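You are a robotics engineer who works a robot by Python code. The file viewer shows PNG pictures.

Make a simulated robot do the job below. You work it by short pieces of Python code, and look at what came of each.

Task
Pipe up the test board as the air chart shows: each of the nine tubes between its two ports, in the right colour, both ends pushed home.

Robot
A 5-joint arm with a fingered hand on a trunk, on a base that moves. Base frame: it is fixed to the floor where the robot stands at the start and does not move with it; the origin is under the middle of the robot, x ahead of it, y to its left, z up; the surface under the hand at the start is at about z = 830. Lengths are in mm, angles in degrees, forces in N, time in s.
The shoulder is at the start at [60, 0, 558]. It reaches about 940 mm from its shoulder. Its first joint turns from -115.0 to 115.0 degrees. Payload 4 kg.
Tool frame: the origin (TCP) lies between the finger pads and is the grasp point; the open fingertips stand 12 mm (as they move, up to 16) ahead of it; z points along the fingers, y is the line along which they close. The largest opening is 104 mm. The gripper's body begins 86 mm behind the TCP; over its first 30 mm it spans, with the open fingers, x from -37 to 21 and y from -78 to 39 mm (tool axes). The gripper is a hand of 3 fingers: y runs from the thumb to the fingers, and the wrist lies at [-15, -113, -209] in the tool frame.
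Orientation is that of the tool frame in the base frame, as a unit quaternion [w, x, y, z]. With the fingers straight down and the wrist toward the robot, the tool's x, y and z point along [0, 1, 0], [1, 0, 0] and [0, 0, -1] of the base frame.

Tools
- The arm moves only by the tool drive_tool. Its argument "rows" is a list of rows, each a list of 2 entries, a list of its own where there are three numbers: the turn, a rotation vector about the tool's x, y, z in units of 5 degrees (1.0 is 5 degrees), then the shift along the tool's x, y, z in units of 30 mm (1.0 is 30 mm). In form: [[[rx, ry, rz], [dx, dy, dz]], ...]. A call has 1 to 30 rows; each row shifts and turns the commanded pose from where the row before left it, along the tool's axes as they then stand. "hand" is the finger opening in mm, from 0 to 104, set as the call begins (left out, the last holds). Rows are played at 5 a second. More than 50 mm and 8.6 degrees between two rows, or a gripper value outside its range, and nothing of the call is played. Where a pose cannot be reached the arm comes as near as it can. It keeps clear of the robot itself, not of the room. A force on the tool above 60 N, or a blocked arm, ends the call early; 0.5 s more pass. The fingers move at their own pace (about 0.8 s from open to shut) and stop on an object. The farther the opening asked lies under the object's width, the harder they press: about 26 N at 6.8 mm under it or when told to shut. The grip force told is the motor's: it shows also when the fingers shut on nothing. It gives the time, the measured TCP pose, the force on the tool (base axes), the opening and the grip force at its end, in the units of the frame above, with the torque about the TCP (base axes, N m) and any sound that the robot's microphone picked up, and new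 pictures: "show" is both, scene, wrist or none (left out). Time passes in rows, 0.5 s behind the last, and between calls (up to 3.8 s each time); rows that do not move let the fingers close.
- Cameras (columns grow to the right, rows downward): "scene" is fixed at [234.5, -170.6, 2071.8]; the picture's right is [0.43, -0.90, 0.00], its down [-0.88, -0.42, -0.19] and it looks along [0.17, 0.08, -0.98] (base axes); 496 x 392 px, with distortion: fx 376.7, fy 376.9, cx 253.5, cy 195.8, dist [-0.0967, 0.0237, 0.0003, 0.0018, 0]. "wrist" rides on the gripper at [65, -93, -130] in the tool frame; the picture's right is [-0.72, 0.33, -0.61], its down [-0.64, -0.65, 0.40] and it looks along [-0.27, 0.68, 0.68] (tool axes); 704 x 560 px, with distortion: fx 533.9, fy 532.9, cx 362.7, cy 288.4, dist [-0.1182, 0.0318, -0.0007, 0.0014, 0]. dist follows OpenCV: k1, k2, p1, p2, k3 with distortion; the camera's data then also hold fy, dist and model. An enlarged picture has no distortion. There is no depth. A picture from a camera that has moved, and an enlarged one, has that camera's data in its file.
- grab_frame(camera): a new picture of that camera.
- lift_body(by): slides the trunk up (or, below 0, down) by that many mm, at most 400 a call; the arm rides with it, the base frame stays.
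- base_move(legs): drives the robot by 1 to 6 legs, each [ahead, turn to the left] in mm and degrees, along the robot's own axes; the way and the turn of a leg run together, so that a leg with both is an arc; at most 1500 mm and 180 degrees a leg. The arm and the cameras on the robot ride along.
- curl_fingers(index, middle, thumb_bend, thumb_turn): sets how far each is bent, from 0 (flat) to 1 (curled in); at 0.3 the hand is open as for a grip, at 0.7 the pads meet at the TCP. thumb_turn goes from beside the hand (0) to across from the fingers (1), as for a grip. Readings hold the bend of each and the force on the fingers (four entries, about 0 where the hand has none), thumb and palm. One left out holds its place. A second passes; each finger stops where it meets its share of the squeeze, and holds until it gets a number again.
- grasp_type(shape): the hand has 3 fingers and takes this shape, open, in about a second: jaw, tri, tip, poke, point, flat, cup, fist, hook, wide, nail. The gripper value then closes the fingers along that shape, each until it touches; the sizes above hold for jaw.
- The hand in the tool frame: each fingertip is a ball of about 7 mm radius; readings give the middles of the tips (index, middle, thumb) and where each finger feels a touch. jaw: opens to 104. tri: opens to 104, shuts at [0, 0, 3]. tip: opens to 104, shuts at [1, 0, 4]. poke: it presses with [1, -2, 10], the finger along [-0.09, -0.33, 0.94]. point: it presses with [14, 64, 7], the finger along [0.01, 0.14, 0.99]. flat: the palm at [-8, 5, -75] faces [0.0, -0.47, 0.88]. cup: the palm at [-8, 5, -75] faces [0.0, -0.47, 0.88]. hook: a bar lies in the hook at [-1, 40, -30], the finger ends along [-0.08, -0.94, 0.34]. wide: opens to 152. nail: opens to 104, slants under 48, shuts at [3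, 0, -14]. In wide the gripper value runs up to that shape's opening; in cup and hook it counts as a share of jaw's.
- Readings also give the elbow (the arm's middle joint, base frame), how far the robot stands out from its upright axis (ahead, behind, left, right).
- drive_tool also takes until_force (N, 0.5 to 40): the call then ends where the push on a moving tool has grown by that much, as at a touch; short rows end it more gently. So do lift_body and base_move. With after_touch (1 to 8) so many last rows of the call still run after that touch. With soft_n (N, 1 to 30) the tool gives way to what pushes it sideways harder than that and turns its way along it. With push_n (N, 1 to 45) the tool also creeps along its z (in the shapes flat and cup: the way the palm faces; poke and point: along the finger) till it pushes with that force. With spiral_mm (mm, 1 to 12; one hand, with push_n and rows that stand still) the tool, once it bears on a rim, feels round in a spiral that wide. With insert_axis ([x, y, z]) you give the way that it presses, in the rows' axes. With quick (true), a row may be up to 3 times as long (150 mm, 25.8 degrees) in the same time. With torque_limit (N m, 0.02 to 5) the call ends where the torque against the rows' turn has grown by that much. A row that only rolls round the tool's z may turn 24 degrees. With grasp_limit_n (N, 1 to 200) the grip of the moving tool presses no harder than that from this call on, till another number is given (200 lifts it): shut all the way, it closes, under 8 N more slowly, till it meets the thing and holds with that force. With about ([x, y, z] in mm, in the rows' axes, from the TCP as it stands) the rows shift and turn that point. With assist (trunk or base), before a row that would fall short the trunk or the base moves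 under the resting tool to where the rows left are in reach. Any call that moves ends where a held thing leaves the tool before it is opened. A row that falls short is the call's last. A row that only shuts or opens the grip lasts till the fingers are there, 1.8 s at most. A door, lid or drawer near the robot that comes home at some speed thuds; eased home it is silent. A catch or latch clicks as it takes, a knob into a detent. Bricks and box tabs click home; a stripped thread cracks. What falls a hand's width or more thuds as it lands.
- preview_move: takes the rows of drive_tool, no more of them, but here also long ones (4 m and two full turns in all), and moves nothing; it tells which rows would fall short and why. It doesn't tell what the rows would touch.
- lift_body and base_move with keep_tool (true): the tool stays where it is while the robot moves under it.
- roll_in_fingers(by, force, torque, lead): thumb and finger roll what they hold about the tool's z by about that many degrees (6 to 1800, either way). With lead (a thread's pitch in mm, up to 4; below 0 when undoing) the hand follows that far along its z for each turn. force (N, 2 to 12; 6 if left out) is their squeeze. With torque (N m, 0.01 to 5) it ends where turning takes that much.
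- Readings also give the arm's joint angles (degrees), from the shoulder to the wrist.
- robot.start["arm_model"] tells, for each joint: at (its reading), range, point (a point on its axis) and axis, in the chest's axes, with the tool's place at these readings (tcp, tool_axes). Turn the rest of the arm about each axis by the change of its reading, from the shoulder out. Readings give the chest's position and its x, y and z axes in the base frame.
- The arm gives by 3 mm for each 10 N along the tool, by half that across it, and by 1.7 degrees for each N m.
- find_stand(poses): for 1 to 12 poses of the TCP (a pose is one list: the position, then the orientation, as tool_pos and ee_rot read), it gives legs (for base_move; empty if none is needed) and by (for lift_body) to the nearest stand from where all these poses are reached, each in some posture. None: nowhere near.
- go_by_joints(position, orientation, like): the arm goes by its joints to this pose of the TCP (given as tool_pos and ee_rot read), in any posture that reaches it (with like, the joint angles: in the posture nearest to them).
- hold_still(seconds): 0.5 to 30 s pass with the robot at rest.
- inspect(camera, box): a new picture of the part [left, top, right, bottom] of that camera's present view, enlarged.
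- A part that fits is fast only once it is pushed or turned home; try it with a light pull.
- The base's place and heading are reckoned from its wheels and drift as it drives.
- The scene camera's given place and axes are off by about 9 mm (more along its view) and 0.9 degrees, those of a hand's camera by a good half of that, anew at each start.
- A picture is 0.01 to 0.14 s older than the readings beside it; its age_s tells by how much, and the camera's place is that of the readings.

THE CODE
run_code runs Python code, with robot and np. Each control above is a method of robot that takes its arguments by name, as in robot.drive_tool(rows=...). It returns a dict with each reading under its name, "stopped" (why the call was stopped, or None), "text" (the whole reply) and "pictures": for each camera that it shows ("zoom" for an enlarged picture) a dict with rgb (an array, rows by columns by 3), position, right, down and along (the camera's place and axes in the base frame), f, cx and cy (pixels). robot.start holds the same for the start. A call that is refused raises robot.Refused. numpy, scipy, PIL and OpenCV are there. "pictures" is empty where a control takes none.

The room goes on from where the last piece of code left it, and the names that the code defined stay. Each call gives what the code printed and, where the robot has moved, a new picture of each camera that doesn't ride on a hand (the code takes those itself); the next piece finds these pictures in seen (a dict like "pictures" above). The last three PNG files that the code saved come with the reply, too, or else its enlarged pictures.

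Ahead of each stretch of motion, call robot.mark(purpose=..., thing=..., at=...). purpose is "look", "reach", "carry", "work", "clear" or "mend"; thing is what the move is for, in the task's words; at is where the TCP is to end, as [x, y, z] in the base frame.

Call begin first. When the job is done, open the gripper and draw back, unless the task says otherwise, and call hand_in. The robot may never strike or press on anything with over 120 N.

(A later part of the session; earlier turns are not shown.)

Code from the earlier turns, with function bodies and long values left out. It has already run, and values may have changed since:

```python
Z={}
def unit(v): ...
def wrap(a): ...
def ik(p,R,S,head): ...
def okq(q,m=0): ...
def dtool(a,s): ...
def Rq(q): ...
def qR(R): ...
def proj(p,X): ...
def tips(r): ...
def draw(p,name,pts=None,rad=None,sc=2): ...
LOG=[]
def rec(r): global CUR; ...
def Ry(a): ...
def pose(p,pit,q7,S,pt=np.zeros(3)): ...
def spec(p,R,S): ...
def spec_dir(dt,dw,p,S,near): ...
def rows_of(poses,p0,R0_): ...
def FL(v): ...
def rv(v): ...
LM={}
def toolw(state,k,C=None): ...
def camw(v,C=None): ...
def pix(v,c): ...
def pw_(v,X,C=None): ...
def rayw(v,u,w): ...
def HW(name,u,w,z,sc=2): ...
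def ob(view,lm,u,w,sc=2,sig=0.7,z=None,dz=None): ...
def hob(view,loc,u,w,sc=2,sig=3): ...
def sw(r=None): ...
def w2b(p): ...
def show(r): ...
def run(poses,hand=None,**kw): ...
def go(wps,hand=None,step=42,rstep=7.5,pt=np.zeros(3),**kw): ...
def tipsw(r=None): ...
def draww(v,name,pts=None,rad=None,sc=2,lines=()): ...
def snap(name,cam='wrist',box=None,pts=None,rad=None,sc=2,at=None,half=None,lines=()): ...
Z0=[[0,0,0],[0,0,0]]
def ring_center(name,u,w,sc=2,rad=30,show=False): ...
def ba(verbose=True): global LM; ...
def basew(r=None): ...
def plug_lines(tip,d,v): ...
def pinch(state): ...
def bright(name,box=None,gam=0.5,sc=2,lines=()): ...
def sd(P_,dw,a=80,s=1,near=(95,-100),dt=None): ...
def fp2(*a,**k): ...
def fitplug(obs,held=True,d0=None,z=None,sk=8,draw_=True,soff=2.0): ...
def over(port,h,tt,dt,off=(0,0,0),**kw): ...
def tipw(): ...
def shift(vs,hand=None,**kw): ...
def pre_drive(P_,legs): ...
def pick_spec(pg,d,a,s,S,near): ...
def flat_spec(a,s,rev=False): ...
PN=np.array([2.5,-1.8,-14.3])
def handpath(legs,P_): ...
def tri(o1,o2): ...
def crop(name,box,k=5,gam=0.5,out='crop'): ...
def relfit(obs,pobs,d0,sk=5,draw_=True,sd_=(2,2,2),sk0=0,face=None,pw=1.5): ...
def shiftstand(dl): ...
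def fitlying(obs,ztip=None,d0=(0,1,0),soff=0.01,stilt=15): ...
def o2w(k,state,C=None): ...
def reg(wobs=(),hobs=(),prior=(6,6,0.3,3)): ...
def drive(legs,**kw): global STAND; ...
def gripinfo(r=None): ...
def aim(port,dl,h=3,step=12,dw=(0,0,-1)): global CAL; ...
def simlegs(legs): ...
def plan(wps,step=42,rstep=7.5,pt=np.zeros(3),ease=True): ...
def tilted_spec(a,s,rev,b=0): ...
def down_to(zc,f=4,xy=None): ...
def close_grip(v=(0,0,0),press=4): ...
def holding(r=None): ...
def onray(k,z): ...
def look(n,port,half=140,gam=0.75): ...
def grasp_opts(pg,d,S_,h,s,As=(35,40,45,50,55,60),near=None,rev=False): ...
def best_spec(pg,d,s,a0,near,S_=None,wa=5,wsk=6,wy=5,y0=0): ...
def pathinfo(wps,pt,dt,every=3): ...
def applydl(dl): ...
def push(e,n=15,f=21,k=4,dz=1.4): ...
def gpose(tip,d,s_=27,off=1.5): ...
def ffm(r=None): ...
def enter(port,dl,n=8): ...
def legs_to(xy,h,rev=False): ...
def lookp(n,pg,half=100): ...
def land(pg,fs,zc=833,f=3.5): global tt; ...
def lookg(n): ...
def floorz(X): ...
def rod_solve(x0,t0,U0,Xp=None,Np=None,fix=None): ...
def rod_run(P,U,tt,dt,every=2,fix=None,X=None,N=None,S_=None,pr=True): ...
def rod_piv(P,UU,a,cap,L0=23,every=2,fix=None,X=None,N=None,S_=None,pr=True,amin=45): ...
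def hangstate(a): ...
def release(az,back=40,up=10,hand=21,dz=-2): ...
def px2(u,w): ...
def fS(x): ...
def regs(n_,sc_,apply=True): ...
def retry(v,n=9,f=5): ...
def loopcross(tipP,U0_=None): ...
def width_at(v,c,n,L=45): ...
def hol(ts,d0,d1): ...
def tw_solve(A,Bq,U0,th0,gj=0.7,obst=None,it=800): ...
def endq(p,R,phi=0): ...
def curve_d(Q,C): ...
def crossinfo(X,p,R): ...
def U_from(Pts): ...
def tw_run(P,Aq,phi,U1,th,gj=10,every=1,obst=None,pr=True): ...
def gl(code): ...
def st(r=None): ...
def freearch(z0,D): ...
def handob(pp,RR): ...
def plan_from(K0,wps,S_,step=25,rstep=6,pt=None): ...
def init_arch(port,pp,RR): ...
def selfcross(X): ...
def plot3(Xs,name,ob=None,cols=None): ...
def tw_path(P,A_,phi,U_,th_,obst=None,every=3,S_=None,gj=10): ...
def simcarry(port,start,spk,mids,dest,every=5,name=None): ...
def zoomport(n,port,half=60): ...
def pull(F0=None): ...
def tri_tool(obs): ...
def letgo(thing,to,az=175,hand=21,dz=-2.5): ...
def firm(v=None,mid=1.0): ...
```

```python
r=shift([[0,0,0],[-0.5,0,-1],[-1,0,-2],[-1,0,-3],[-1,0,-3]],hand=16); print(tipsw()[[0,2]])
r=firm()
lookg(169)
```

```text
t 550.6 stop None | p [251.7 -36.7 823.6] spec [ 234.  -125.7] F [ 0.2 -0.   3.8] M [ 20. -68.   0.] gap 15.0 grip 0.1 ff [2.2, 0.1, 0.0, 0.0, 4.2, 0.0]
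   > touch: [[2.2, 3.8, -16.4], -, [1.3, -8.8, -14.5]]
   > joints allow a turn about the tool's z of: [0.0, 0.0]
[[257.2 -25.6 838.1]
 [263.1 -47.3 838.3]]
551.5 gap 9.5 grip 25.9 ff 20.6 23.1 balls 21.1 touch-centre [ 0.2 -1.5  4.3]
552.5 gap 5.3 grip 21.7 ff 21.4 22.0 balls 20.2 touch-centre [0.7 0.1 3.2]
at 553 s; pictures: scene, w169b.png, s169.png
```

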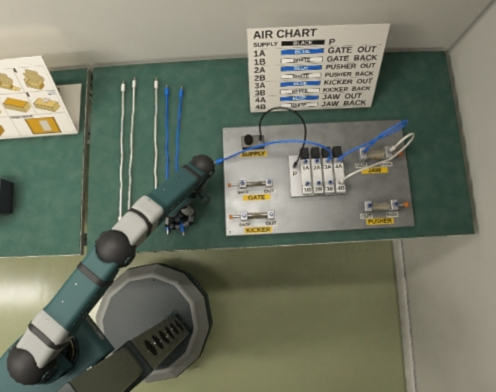

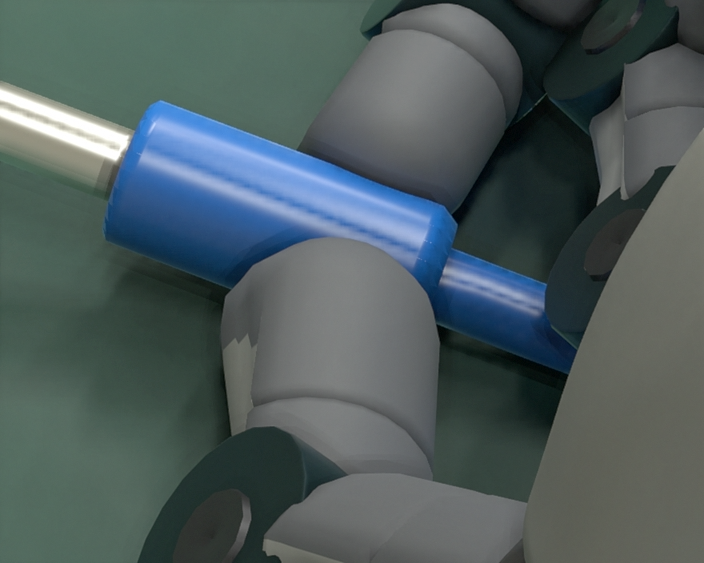

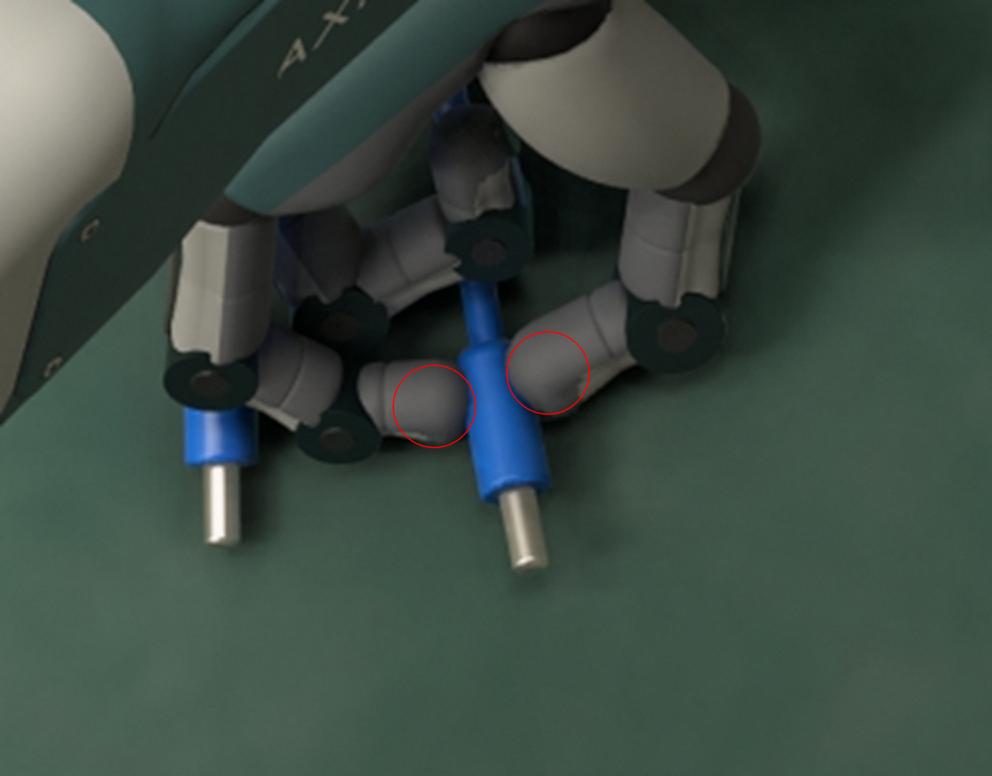

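```python
dt=dtool(50,1); tt=pinch(CUR)+32*dt
p,R,S,hd=sw(); t_=tipw(); print(t_,S,hd)
lift=[(t_+[0,0,40],226,-130),([270,-78,930],180,-150),([330,-120,1040],135,-167),([390,-140,1200],122,-169),([428,-90,1335],122,-169),([460,10,1385],124,-169)]
robot.mark(purpose='carry',thing='blue tube, first plug to port 2A',at=w2b([442,-494,940]))
r=go(lift,pt=tt); gripinfo()
snap('w170',at=sw()[0]+sw()[1]@PN,half=130,sc=None); bright('w170',sc=1,gam=0.7)
legs=legs_to([-205,-480],68,True); print(legs,simlegs(legs)); print(handpath(legs,sw()[0]))
```

```text
[225.8 -41.5 836.7] [ -84.1  289.6 1130.1] 37.76516521704197
t 558.2 stop None | p [ 465.8   37.7 1388.4] spec [ 123.9 -169.2] F [ 0.3 -0.4 -0.5] M [-5. -9. 10.] gap 5.0 grip 19.9 ff [19.8, 0.0, 0.1, 0.0, 19.4, 0.0]
   > touch: [[2.3, 6.1, -12.5], -, [4.0, -4.8, -12.1]]
   > joints allow a turn about the tool's z of: [0.0, 0.0]
558.2 gap 5.0 grip 19.9 ff 19.8 19.4 balls 19.4 touch-centre [0.1 0.3 3. ]
[[-391.7, 77.5], [-391.7, -47.3]] (array([-205.3, -480.1]), np.float64(68.0), array([-182.7, -424.5]), ('edge gap', 136, 'leg/wall gap', 60))
[[ 364.8  297.5 1388.4]
 [ 123.4  436.9 1388.4]
 [ 355.3   66.6 1388.4]
 [ 419.2 -365.7 1388.4]]
at 558 s; pictures: scene, w170b.png
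```

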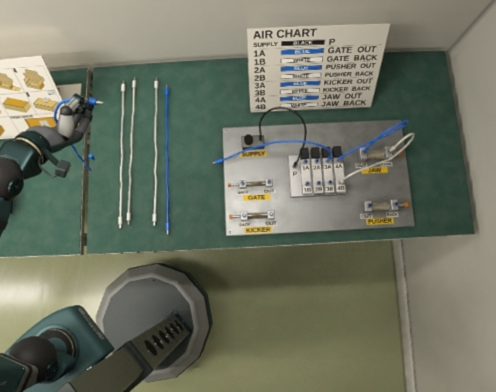

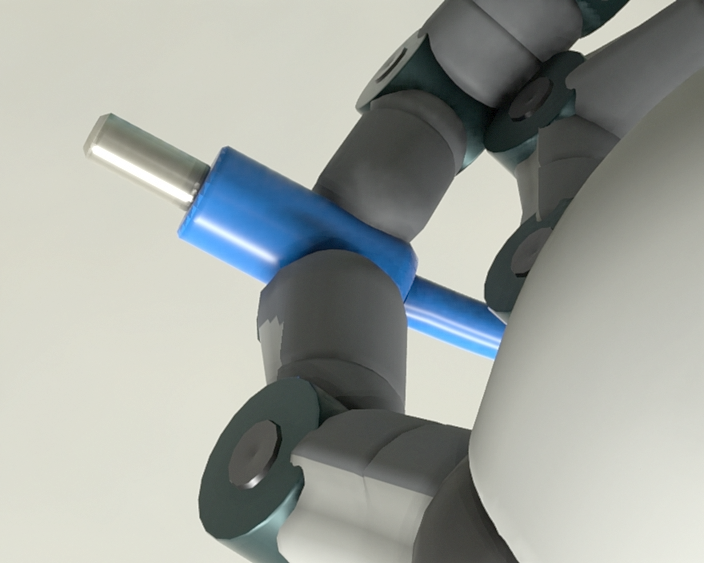

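```python
r=drive(legs); gripinfo()
p,R,S,hd=sw()
snap('w171',at=p+R@PN,half=130,sc=None); bright('w171',sc=1,gam=0.7)
snap('s171','scene',at=p+R@PN,half=41,pts=np.vstack([tipsw()[[0,2]]]))
```

```text
plan (array([-205.3, -480.1]), np.float64(68.0), array([-182.7, -424.5]), ('edge gap', 136, 'leg/wall gap', 60))
t 568.4 stop None | p [ 432.2 -355.7 1388.3] spec [ 124.1 -169.1] F [ 1.5 -0.2 -0.4] M [ 18. -10. -30.] gap 5.0 grip 19.4 ff [19.3, 0.0, 0.0, 0.1, 18.8, 0.1]
   > touch: [[1.8, 6.2, -12.2], -, [3.3, -5.3, -11.9]]
   > cut short: leg 1
(array([-193.5, -470.4]), np.float64(68.2540817223152))
568.4 gap 5.0 grip 19.4 ff 19.3 18.8 balls 19.4 touch-centre [-0.5  0.1  3.2]
at 569 s; pictures: scene, w171b.png, s171.png
```

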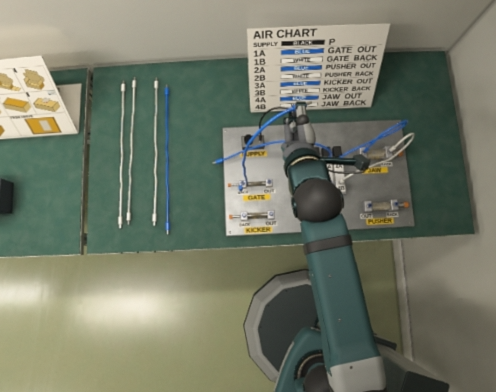

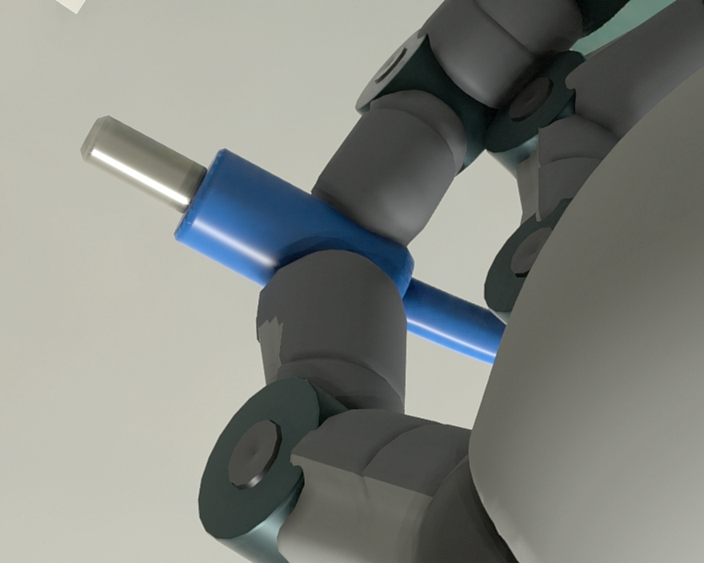

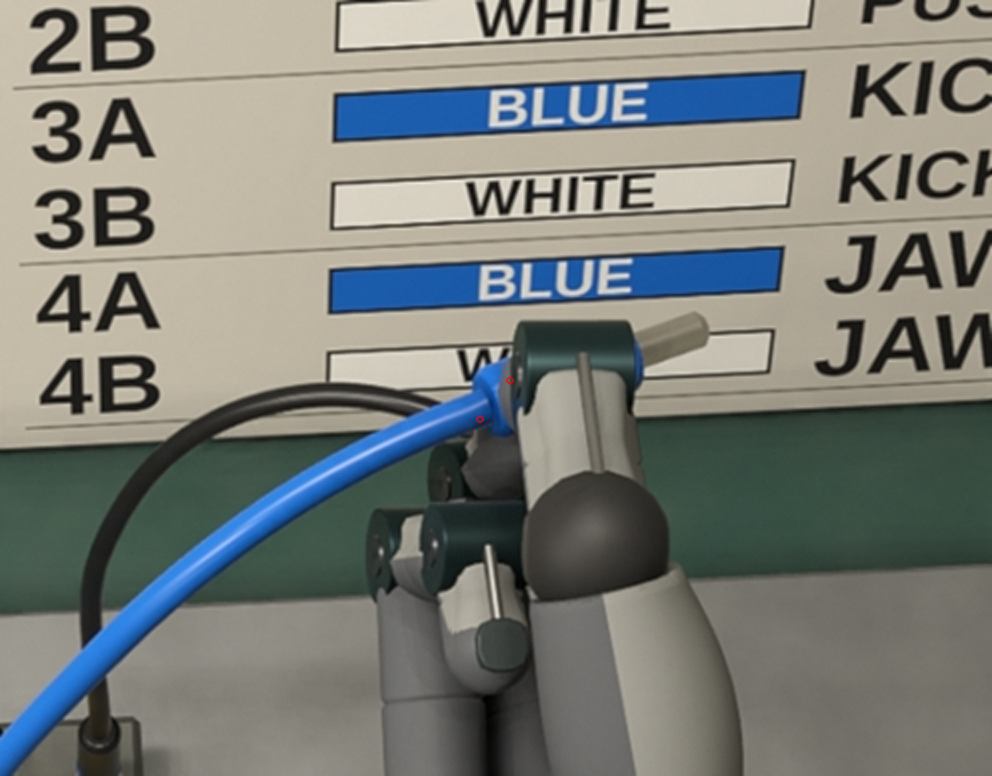

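```python
applydl([-0.6,-10.3,0]); p,R,S,hd=sw()
A0=71; dt=dtool(A0,1); tt=pinch(CUR)+33*dt
hv=sd(LM['A2']+[0,0,22],(0,0,-1),dt=dtool(70,1),near=(110,-68)); hvp=pose(hv[0],hv[1],hv[2],S,tt); hvn=hvp[0]+hvp[1]@PN; print(hv,hvn)
K0=([452,-215,1345],116,-167); P1=plan([K0],pt=PN,step=24); print(len(P1))
lay=[([447,-225,1250],109,-158),([420,-290,1165],103,-140),([375,-410,1050],103,-106),([385,-470,980],104,-84),(hvn,hv[1],hv[2])]
P=P1+plan_from(K0,lay,S,step=34,rstep=6.5,pt=PN)[1:]; print(len(P),all(okq(ik(*x,S,hd)[0]) for x in P))
r=run(P); gripinfo()
look(172,'A2'); snap('w173',sc=1,pts=[LM[k] for k in ('A1','A2','A3','B1','B2','B3')])
```

```text
(array([ 442.1, -485.7,  921. ]), np.float64(105.85162382719919), np.float64(-77.64477489816865)) [ 439.5 -486.3  954.8]
8
25 True
t 577.8 stop None | p [ 449.2 -495.7  952.7] spec [106. -78.] F [ 0.  -0.1  0.1] M [14. 26. 10.] gap 4.6 grip 19.7 ff [19.6, 0.0, 0.0, 0.0, 19.4, 0.1]
   > touch: [[2.9, 5.8, -11.8], -, [3.0, -4.7, -10.6]]
   > joints allow a turn about the tool's z of: [0.0, -30.0]
577.8 gap 4.6 grip 19.7 ff 19.6 19.4 balls 19.4 touch-centre [-0.8  0.2  4.2]
at 578 s; pictures: scene, w172b.png, s172.png, w173.png
```

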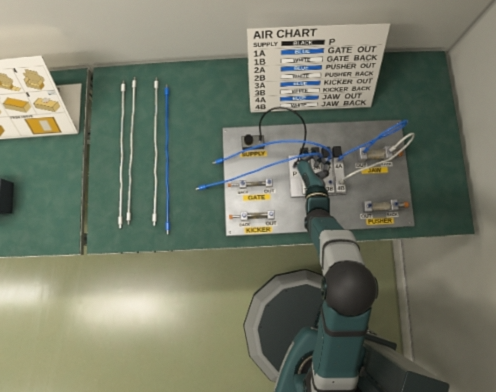

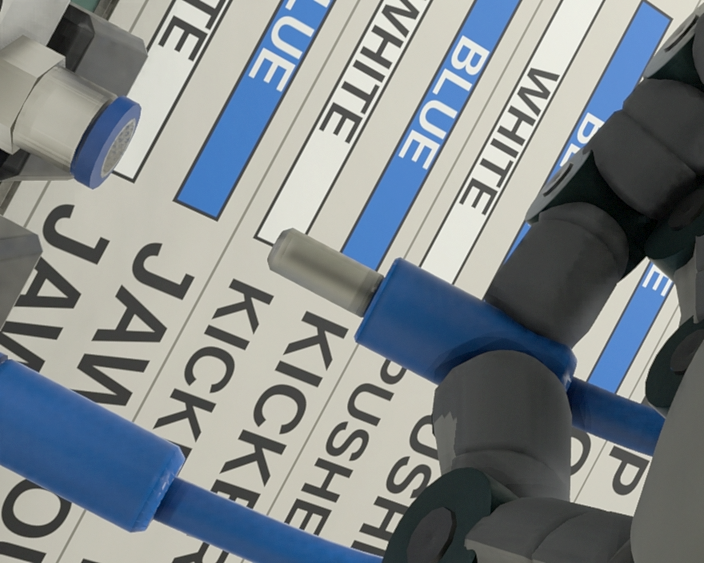

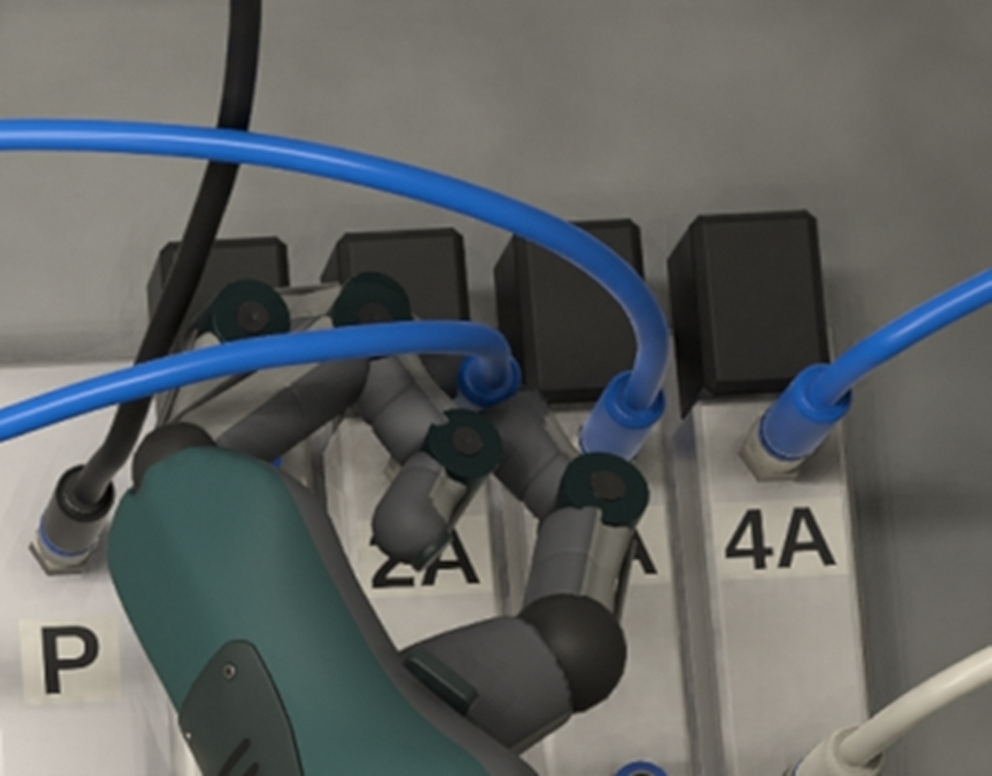

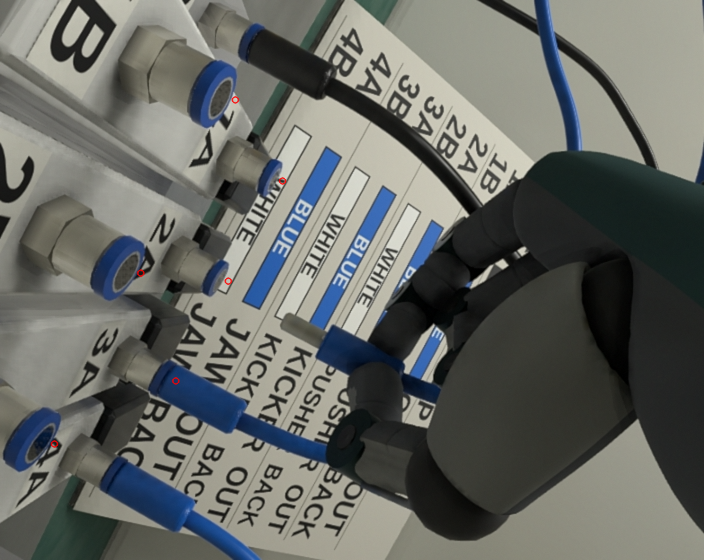

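```python
wob=[('w172','A2',120,147,1),('w173','A1',275,179,1),('w173','A2',220,279,1),('w173','B1',223,97,1),('w173','B2',126,272,1),('w173','B3',41,443,1)]
reg(wob,prior=(15,15,0.7,3))
obs=[('w172',0,278,250,1),('w172',14,377,300,1),('w172',40,560,392,1),('w172',None,460,341,1),('s172',40,490,378,2)]
tt,dt,dl=relfit(obs,[('w172','A2',120,147,1)],dtool(70,1),sd_=(1,1,1))
```

```text
reg: hand moved by [0.8 0.7 2. ] stand [-12.9   3.4  -0.5   0.8] res [-0.2  0.   0.1 -0.   0.3  0.3 -0.4 -0.1  0.5 -0.3 -0.1  0.2]
fit cost 2.3 tip-port [-0.4 -2.  24. ] sd [2.9 0.4 0.3] d [ 10.  -4. -99.] tilt 6.0 hand shift [-0.9  0.   0.1] scale 0.999
  in tool: tip [33.3  0.6  1.1] a 64.6 skew 2.6 pinch from tip 32.7 axis-pinch [ 0.9 -1.4 -1.7] face -5.5
at 578 s; pictures: w172f.png, s172f.png
```

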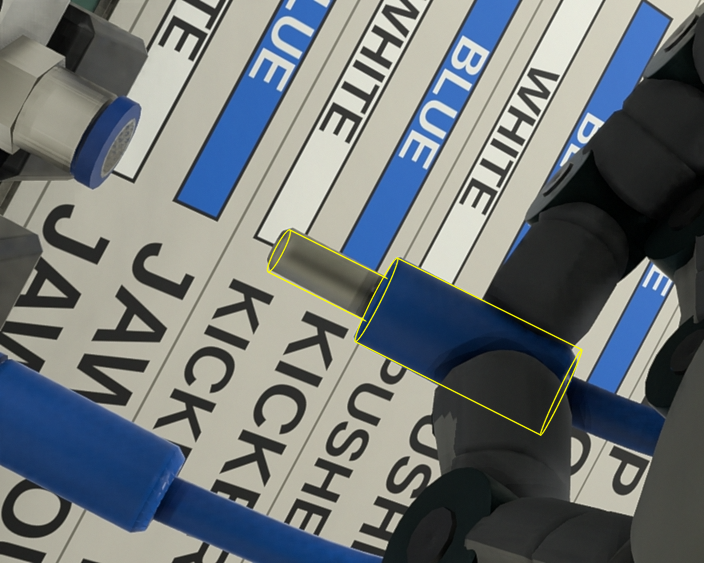

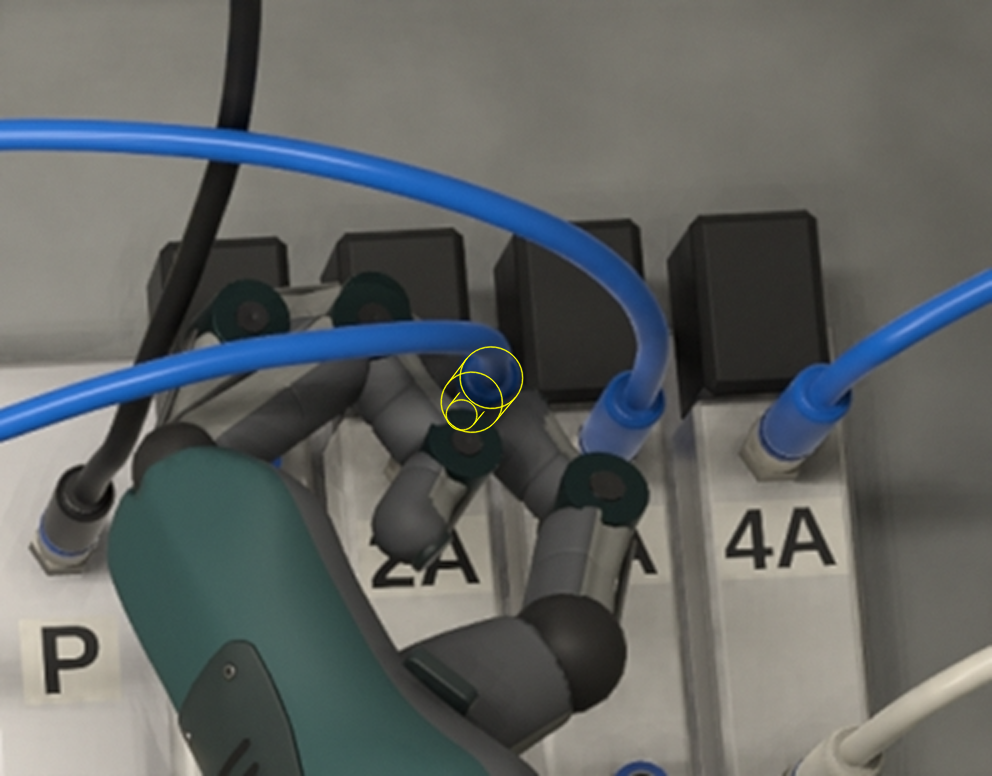

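```python
def look2(n,port):
    p,R,S,hd=sw(); snap('w%s'%n,at=LM[port]+[0,0,14],half=90,sc=None); bright('w%s'%n,sc=1,gam=0.75,lines=plug_lines(tipw(),R@dt,Z['w%s'%n])+plug_lines(LM[port],np.array([0,0,-1.]),Z['w%s'%n])[:1])
    v=snap('s%s'%n,'scene',at=p,half=25,sc=None); draww(v,'s%s'%n,lines=plug_lines(tipw(),R@dt,v)); print('tip-port',tipw()-LM[port],'port px',pw_(Z['w%s'%n],LM[port])[0])
r=aim('A2',dl,3); gripinfo(); look2(174,'A2')
```

```text
t 579.3 stop None | p [ 452.8 -494.2  931.6] spec [111.5 -76. ] F [ 0.3 -0.4 -0.8] M [-20. -58.  30.] gap 4.6 grip 20.2 ff [19.7, 0.0, 0.1, 0.0, 19.4, 0.1]
   > touch: [[3.6, 6.5, -12.9], -, [2.8, -5.1, -11.3]]
   > joints allow a turn about the tool's z of: [0.0, -30.0]
579.3 gap 4.6 grip 20.2 ff 19.7 19.4 balls 19.4 touch-centre [-0.6  0.4  3.3]
tip-port [0.5 0.1 2.1] port px [200.7 203.9]
at 579 s; pictures: scene, w174b.png, s174.png
```

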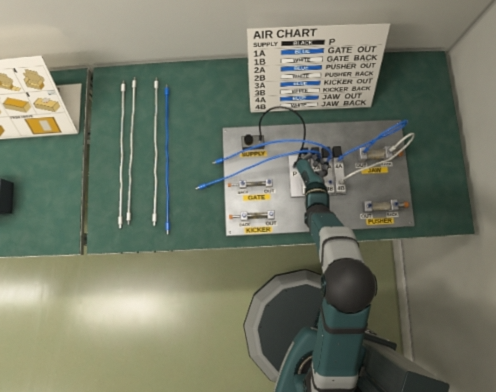

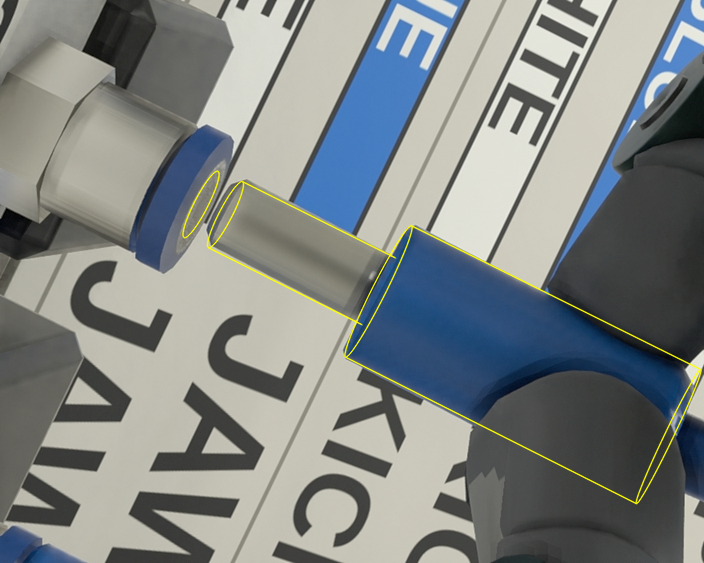

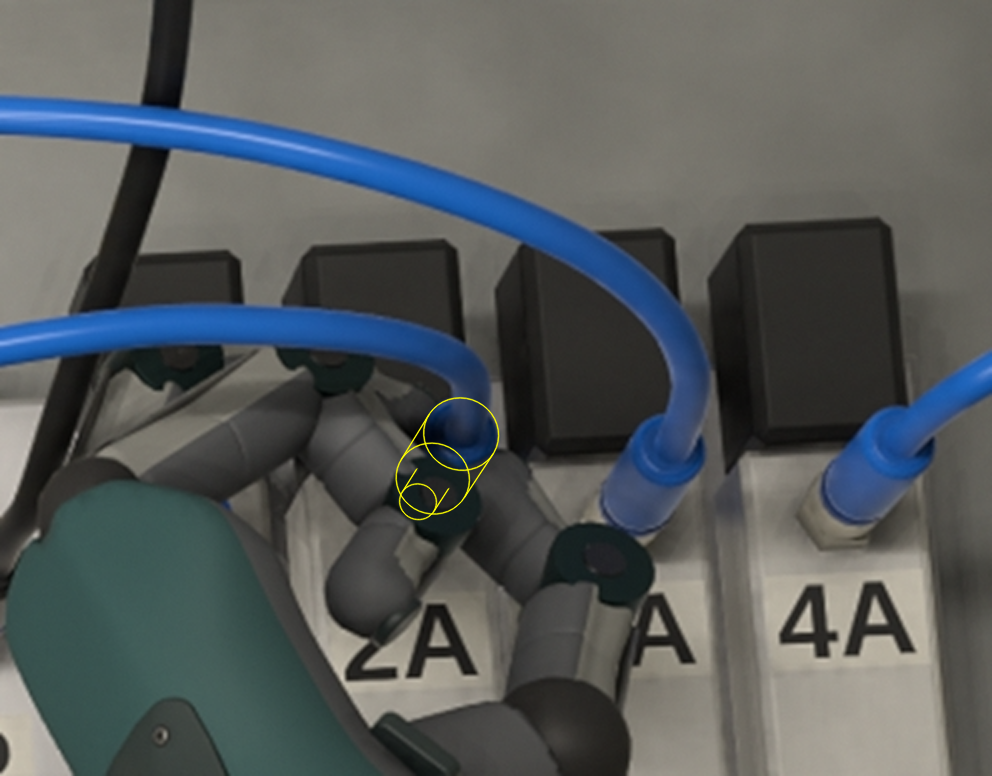

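```python
r=enter('A2',[0,0.3,0],n=7); zoomport(175,'A2')
```

```text
[-0.5 -0.4 -2.1]
t 581.0 stop stopped in row 5: the force on the tool changed by as much as was asked; the commanded pose now lies on the row's line, as far along as the tool got | p [ 453.7 -492.7  929.2] spec [111.5 -76. ] F [0.3 0.8 1.1] M [14.  4. 30.] gap 4.6 grip 19.1 ff [19.5, 0.1, 0.0, 0.0, 19.5, 0.1]
   > touch: [[3.1, 5.2, -12.4], -, [2.9, -4.9, -11.4]]
   > joints allow a turn about the tool's z of: [0.0, -30.0]
   > stopped in row 5: the force on the tool changed by as much as was asked; the commanded pose now lies on the row's line, as far along as the tool got
581.0 gap 4.6 grip 19.1 ff 19.5 19.5 balls 19.4 touch-centre [-0.8 -0.2  3.5]
tip [ 1.4  1.5 -0.3] pinch [ 2.9  1.3 32.6]
at 581 s; pictures: scene, w175b.png
```

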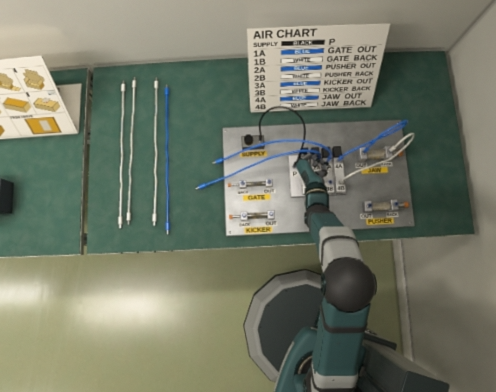

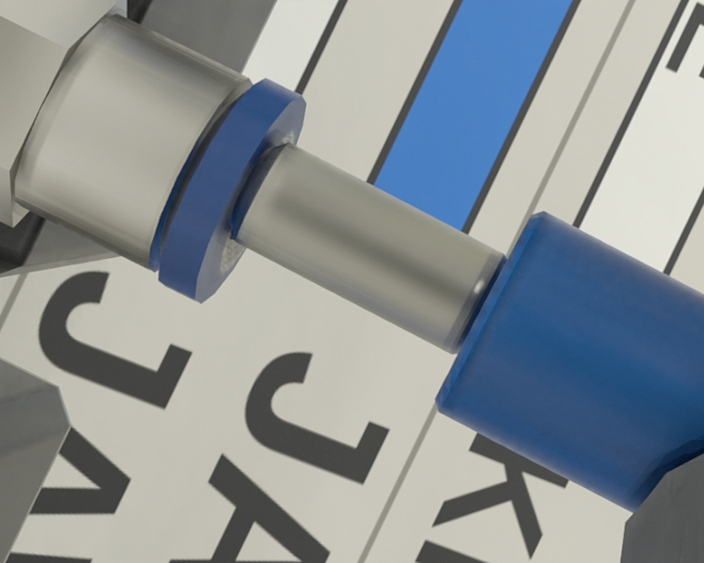

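```python
r=retry([2.7,-0.7],n=7,f=4); zoomport(176,'A2'); print(tipw()-LM['A2'])
```

```text
t 583.1 stop stopped in row 8: the force on the tool changed by as much as was asked; the commanded pose now lies on the row's line, as far along as the tool got | p [ 455.4 -493.1  928.4] spec [111.5 -76. ] F [-1.6 -1.  -0.3] M [-57.  42.  40.] gap 4.6 grip 19.5 ff [19.7, 0.1, 0.0, 0.0, 20.4, 0.0]
   > touch: [[2.3, 5.7, -11.7], -, [4.5, -5.0, -11.5]]
   > joints allow a turn about the tool's z of: [0.0, -30.0]
   > stopped in row 8: the force on the tool changed by as much as was asked; the commanded pose now lies on the row's line, as far along as the tool got
583.1 gap 4.6 grip 19.5 ff 19.7 20.4 balls 19.4 touch-centre [-0.4  0.   3.8]
[ 3.1  1.1 -1.1]
at 583 s; pictures: scene, w176b.png
```

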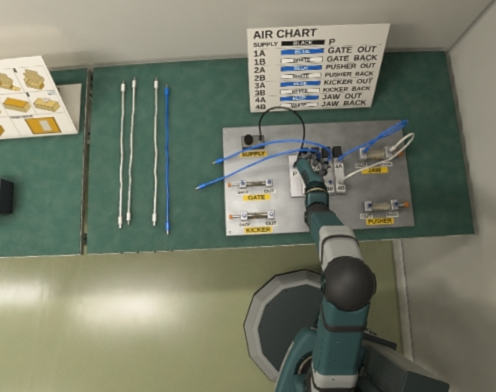

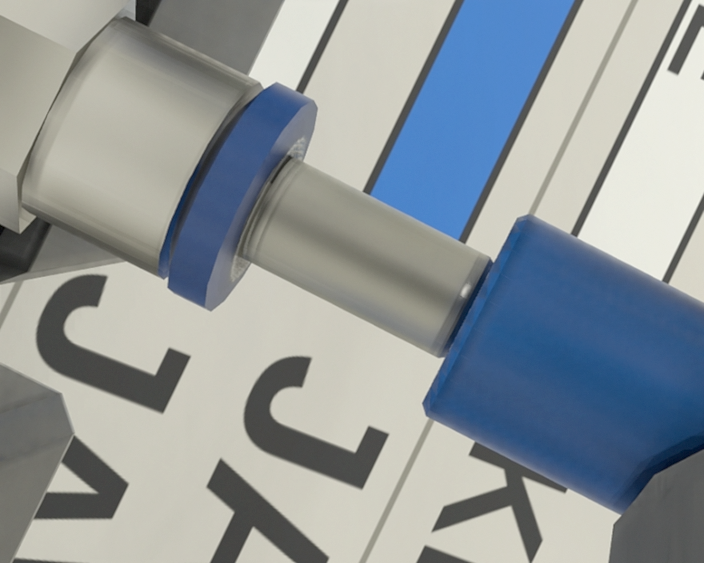

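```python
r=push([-0.9,-0.6],n=15); zoomport(177,'A2'); print(tipw()-LM['A2'])
```

```text
t 586.5 stop None | p [ 456.1 -493.2  914.4] spec [110.9 -75.7] F [-2.5 -1.1 18.8] M [206. 150.  10.] gap 4.9 grip 21.9 ff [20.5, 0.1, 0.1, 0.0, 23.8, 0.1]
   > touch: [[1.7, 6.7, -12.0], -, [0.5, -5.5, -12.6]]
   > joints allow a turn about the tool's z of: [0.0, -30.0]
586.5 gap 4.9 grip 21.9 ff 20.5 23.8 balls 20.5 touch-centre [-1.1  0.6  3. ]
[  4.1   1.2 -15.2]
at 587 s; pictures: scene, w177b.png
```

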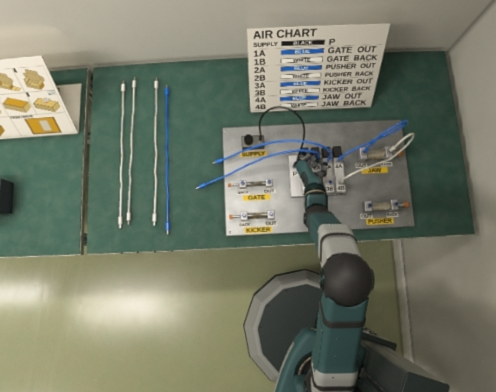

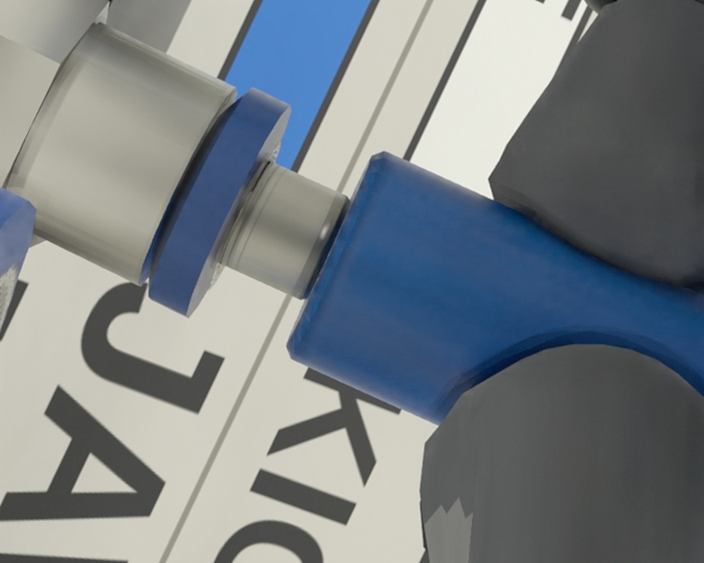

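```python
r=shift([[-0.7,-0.3,0],[-1.3,-0.6,-0.8]]+[[-1.4,-0.6,-0.8-1.2*i] for i in range(1,5)]+[[-1.4,-0.6,-5.6]]*2); gripinfo(); zoomport(178,'A2'); print(tipw()-LM['A2'])
```

```text
t 588.3 stop None | p [ 454.2 -492.9  909. ] spec [111.  -75.6] F [-1.6  2.8 15.9] M [235.  77.   0.] gap 5.0 grip 22.3 ff [22.8, 0.0, 0.0, 0.1, 22.6, 0.0]
   > mean force: [-2.33, 0.97, 15.99]
   > touch: [[4.2, 6.6, -12.4], -, [0.9, -5.6, -13.2]]
   > joints allow a turn about the tool's z of: [0.0, -30.0]
   > heard: snap
588.3 gap 5.0 grip 22.3 ff 22.8 22.6 balls 20.4 touch-centre [0.  0.4 3.1]
[  2.2   1.5 -20.6]
at 588 s; pictures: scene, w178b.png
```

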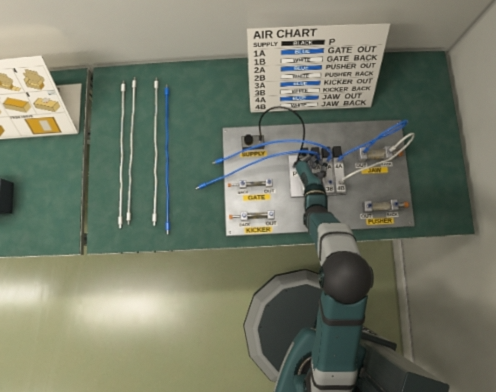

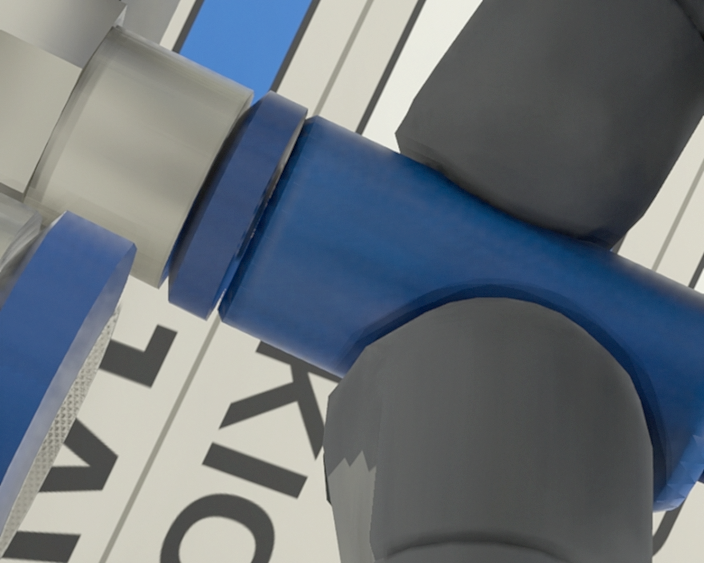

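```python
r=pull(); zoomport(179,'A2')
snap('s179','scene',at=[410,-130,845],half=36)
snap('s179a','scene',box=[185,110,365,235])
```

```text
t 589.4 stop None | p [ 453.6 -493.6  911.7] spec [111.6 -75.9] F [ 1.5  1.9 -6.9] M [ -48. -110.   20.] gap 5.0 grip 21.2 ff [22.6, 0.0, 0.0, 0.0, 19.7, 0.0]
   > mean force: [-1.48, 2.31, -5.49]
   > touch: [[5.5, 6.0, -11.1], -, [1.5, -5.6, -12.5]]
   > joints allow a turn about the tool's z of: [0.0, -30.0]
at 589 s; pictures: scene, w179b.png, s179.png, s179a.png
```

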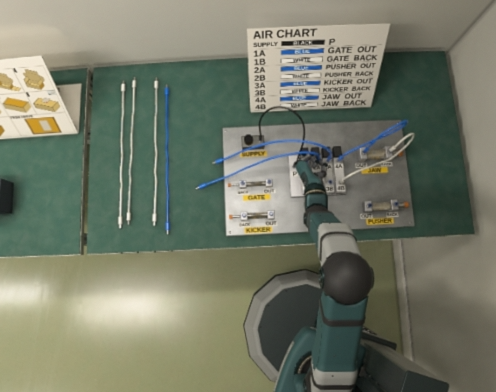

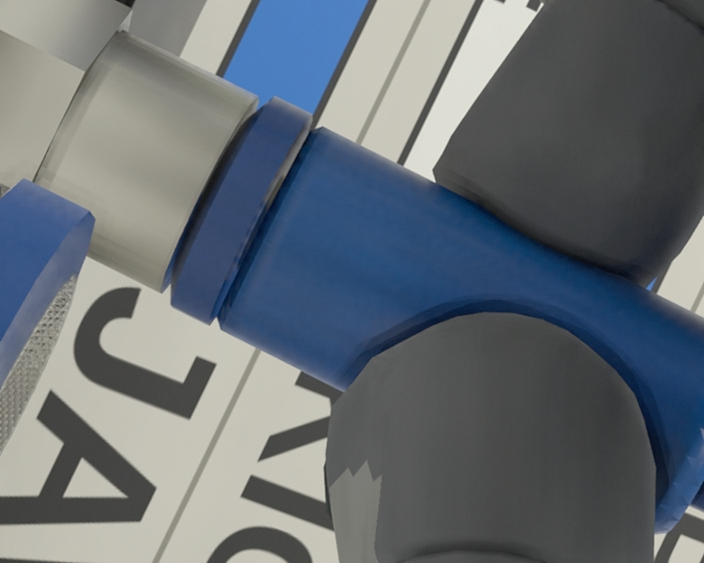

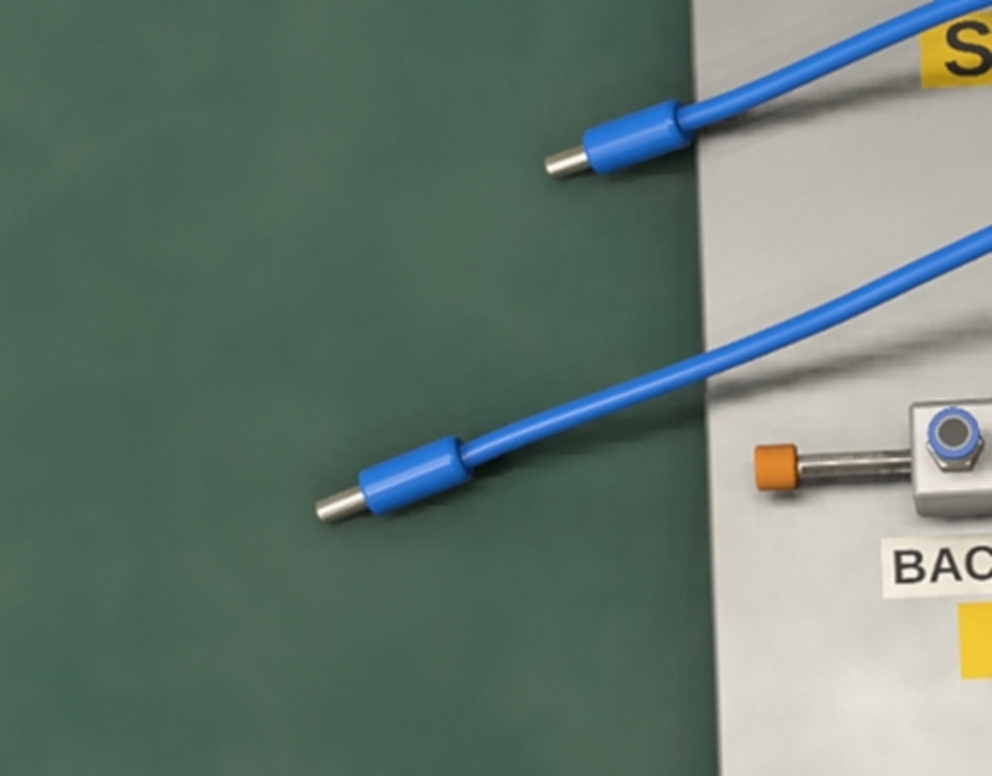

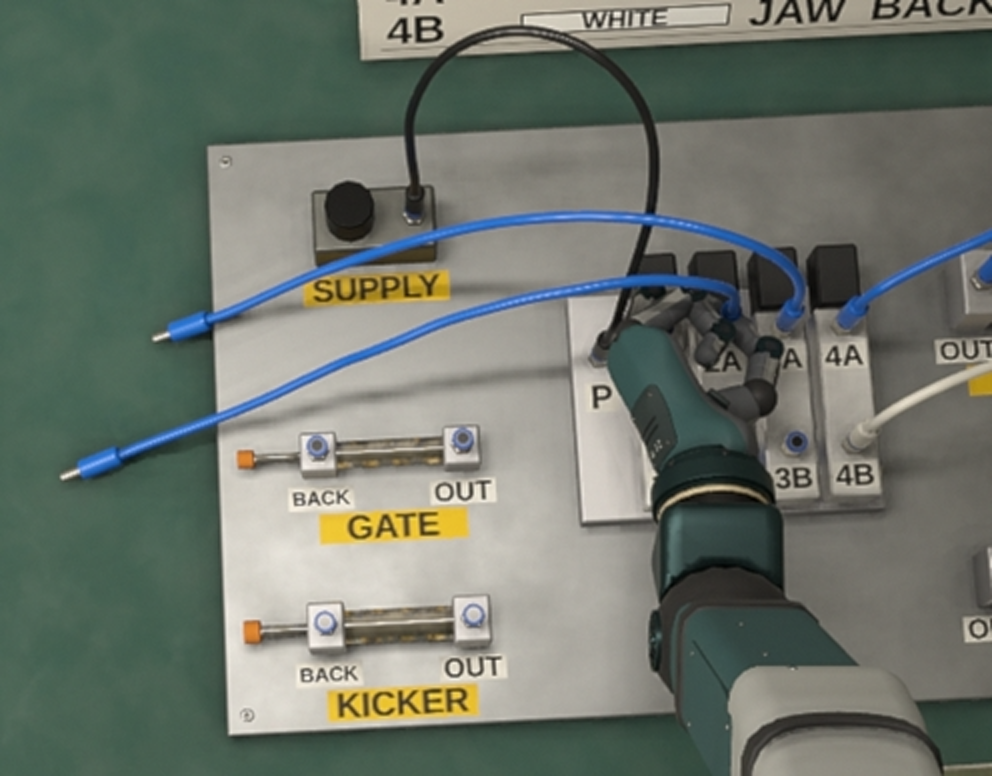

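```python
tip,d=fitlying([('s179',0,318,512,2),('s179',14,366,495,2),('s179',40,463,456,2)],ztip=831,d0=(-0.3,1,-0.2))
d=unit(np.r_[unit(d[:2])*np.cos(np.radians(14)),-np.sin(np.radians(14))]); tip=HW('s179',318,512,834,2); pg=gpose(tip,d,29); print(tip,d,pg)
for a0,wy in ((50,5),(50,2),(58,3)): fs=best_spec(pg,d,1,a0,(138,33),wy=wy,wa=3)
```

```text
cost 1.4 tip [383.7 -84.5 834.1] az 105.9 elev -11.8 centre [ 391.  -109.9  839.7] woff [-0.  0.  0.]
[384.  -84.8 834. ] [-0.3  0.9 -0.2] [ 391.6 -111.5  842.5]
spec [138.2  33.9] a, skew, y tilt [ 53.5 -15.5  -0.4] q [ 41.8  53.   96.6 -11.4  33.9] cam [302.1 -96.  976.6] wrist [ 281.  -199.9 1017.7]
spec [137.9  33.8] a, skew, y tilt [ 53.6 -15.5  -0.1] q [ 41.8  53.1  96.8 -12.   33.8] cam [301.3 -96.4 976. ] wrist [ 280.1 -200.4 1016.9]
spec [140.4  24.7] a, skew, y tilt [60.4 -8.6 -0. ] q [41.6 53.  94.6 -7.2 24.7] cam [298.2 -92.9 973.5] wrist [ 289.3 -193.6 1025.7]
at 589 s; pictures: none, as the robot has not moved
```

```python
fs=best_spec(pg,d,1,57,(138,33),wy=3,wa=2)
r=letgo('blue plug at 2A',[400,-470,950])
robot.mark(purpose='reach',thing='blue tube 2A-PUSHER OUT, second plug',at=w2b(pg))
wps=[([372,-430,962],116,-68),([355,-290,965],126,-25),([378,-160,925],136,18),(pg+[0,0,32],*fs)]
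pathinfo(wps,PN,dtool(57,1))
r=go(wps,pt=PN,hand=21)
lookp(180,pg)
```

```text
spec [139.7  27.6] a, skew, y tilt [ 58.3 -10.9  -0.1] q [41.7 53.  95.2 -8.6 27.6] cam [299.5 -93.7 974.5] wrist [ 286.7 -195.7 1023.2]
t 591.5 stop None | p [ 420.6 -478.4  941. ] spec [111.6 -75.8] F [-1.2  0.5 -0.5] M [54. 16.  0.] gap 21.2 grip 0.1 ff [0.0, 0.0, 0.0, 0.0, 0.0, 0.1]
   > joints allow a turn about the tool's z of: [0.0, -30.0]
pt [ 364.8 -395.7  963.4] spec [119. -59.] plug az 112 el -81 y az 48 el 4 cam [ 206. -377.  987.] wr [ 183. -395. 1097.] J [ 64.  28. 131. -40.]
pt [ 355.8 -321.1  964.9] spec [124. -35.] plug az 108 el -60 y az 39 el 12 cam [ 204. -299. 1016.] wr [ 192. -352. 1116.] J [ 57.  26. 128. -30.]
pt [ 358.1 -250.3  960.7] spec [129. -11.] plug az 104 el -41 y az 26 el 13 cam [ 221. -227. 1044.] wr [ 214. -306. 1125.] J [ 51.  28. 122. -21.]
pt [ 373.5 -179.4  934.4] spec [135.  13.] plug az 98 el -24 y az 12 el 8 cam [ 260. -158. 1048.] wr [ 250. -254. 1107.] J [ 46.  36. 111. -12.]
pt [ 391.6 -111.5  874.5] spec [140.  28.] plug az 95 el -16 y az 5 el -0 cam [ 299.  -94. 1006.] wr [ 287. -196. 1055.] J [42. 49. 96. -6.]
pt [ 391.6 -111.5  874.5] spec [140.  28.] plug az 95 el -16 y az 5 el -0 cam [ 299.  -94. 1006.] wr [ 287. -196. 1055.] J [42. 49. 96. -6.]
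15 rows
t 595.2 stop None | p [ 396.6 -109.1  859.7] spec [140.2  27.8] F [-0.9 -0.1  0.6] M [-30.  28. -10.] gap 21.2 grip 0.0 ff [0.0, 0.0, 0.0, 0.0, 0.0, 0.0]
   > joints allow a turn about the tool's z of: [0.0, 0.0]
at 595 s; pictures: scene, w180b.png, s180.png
```

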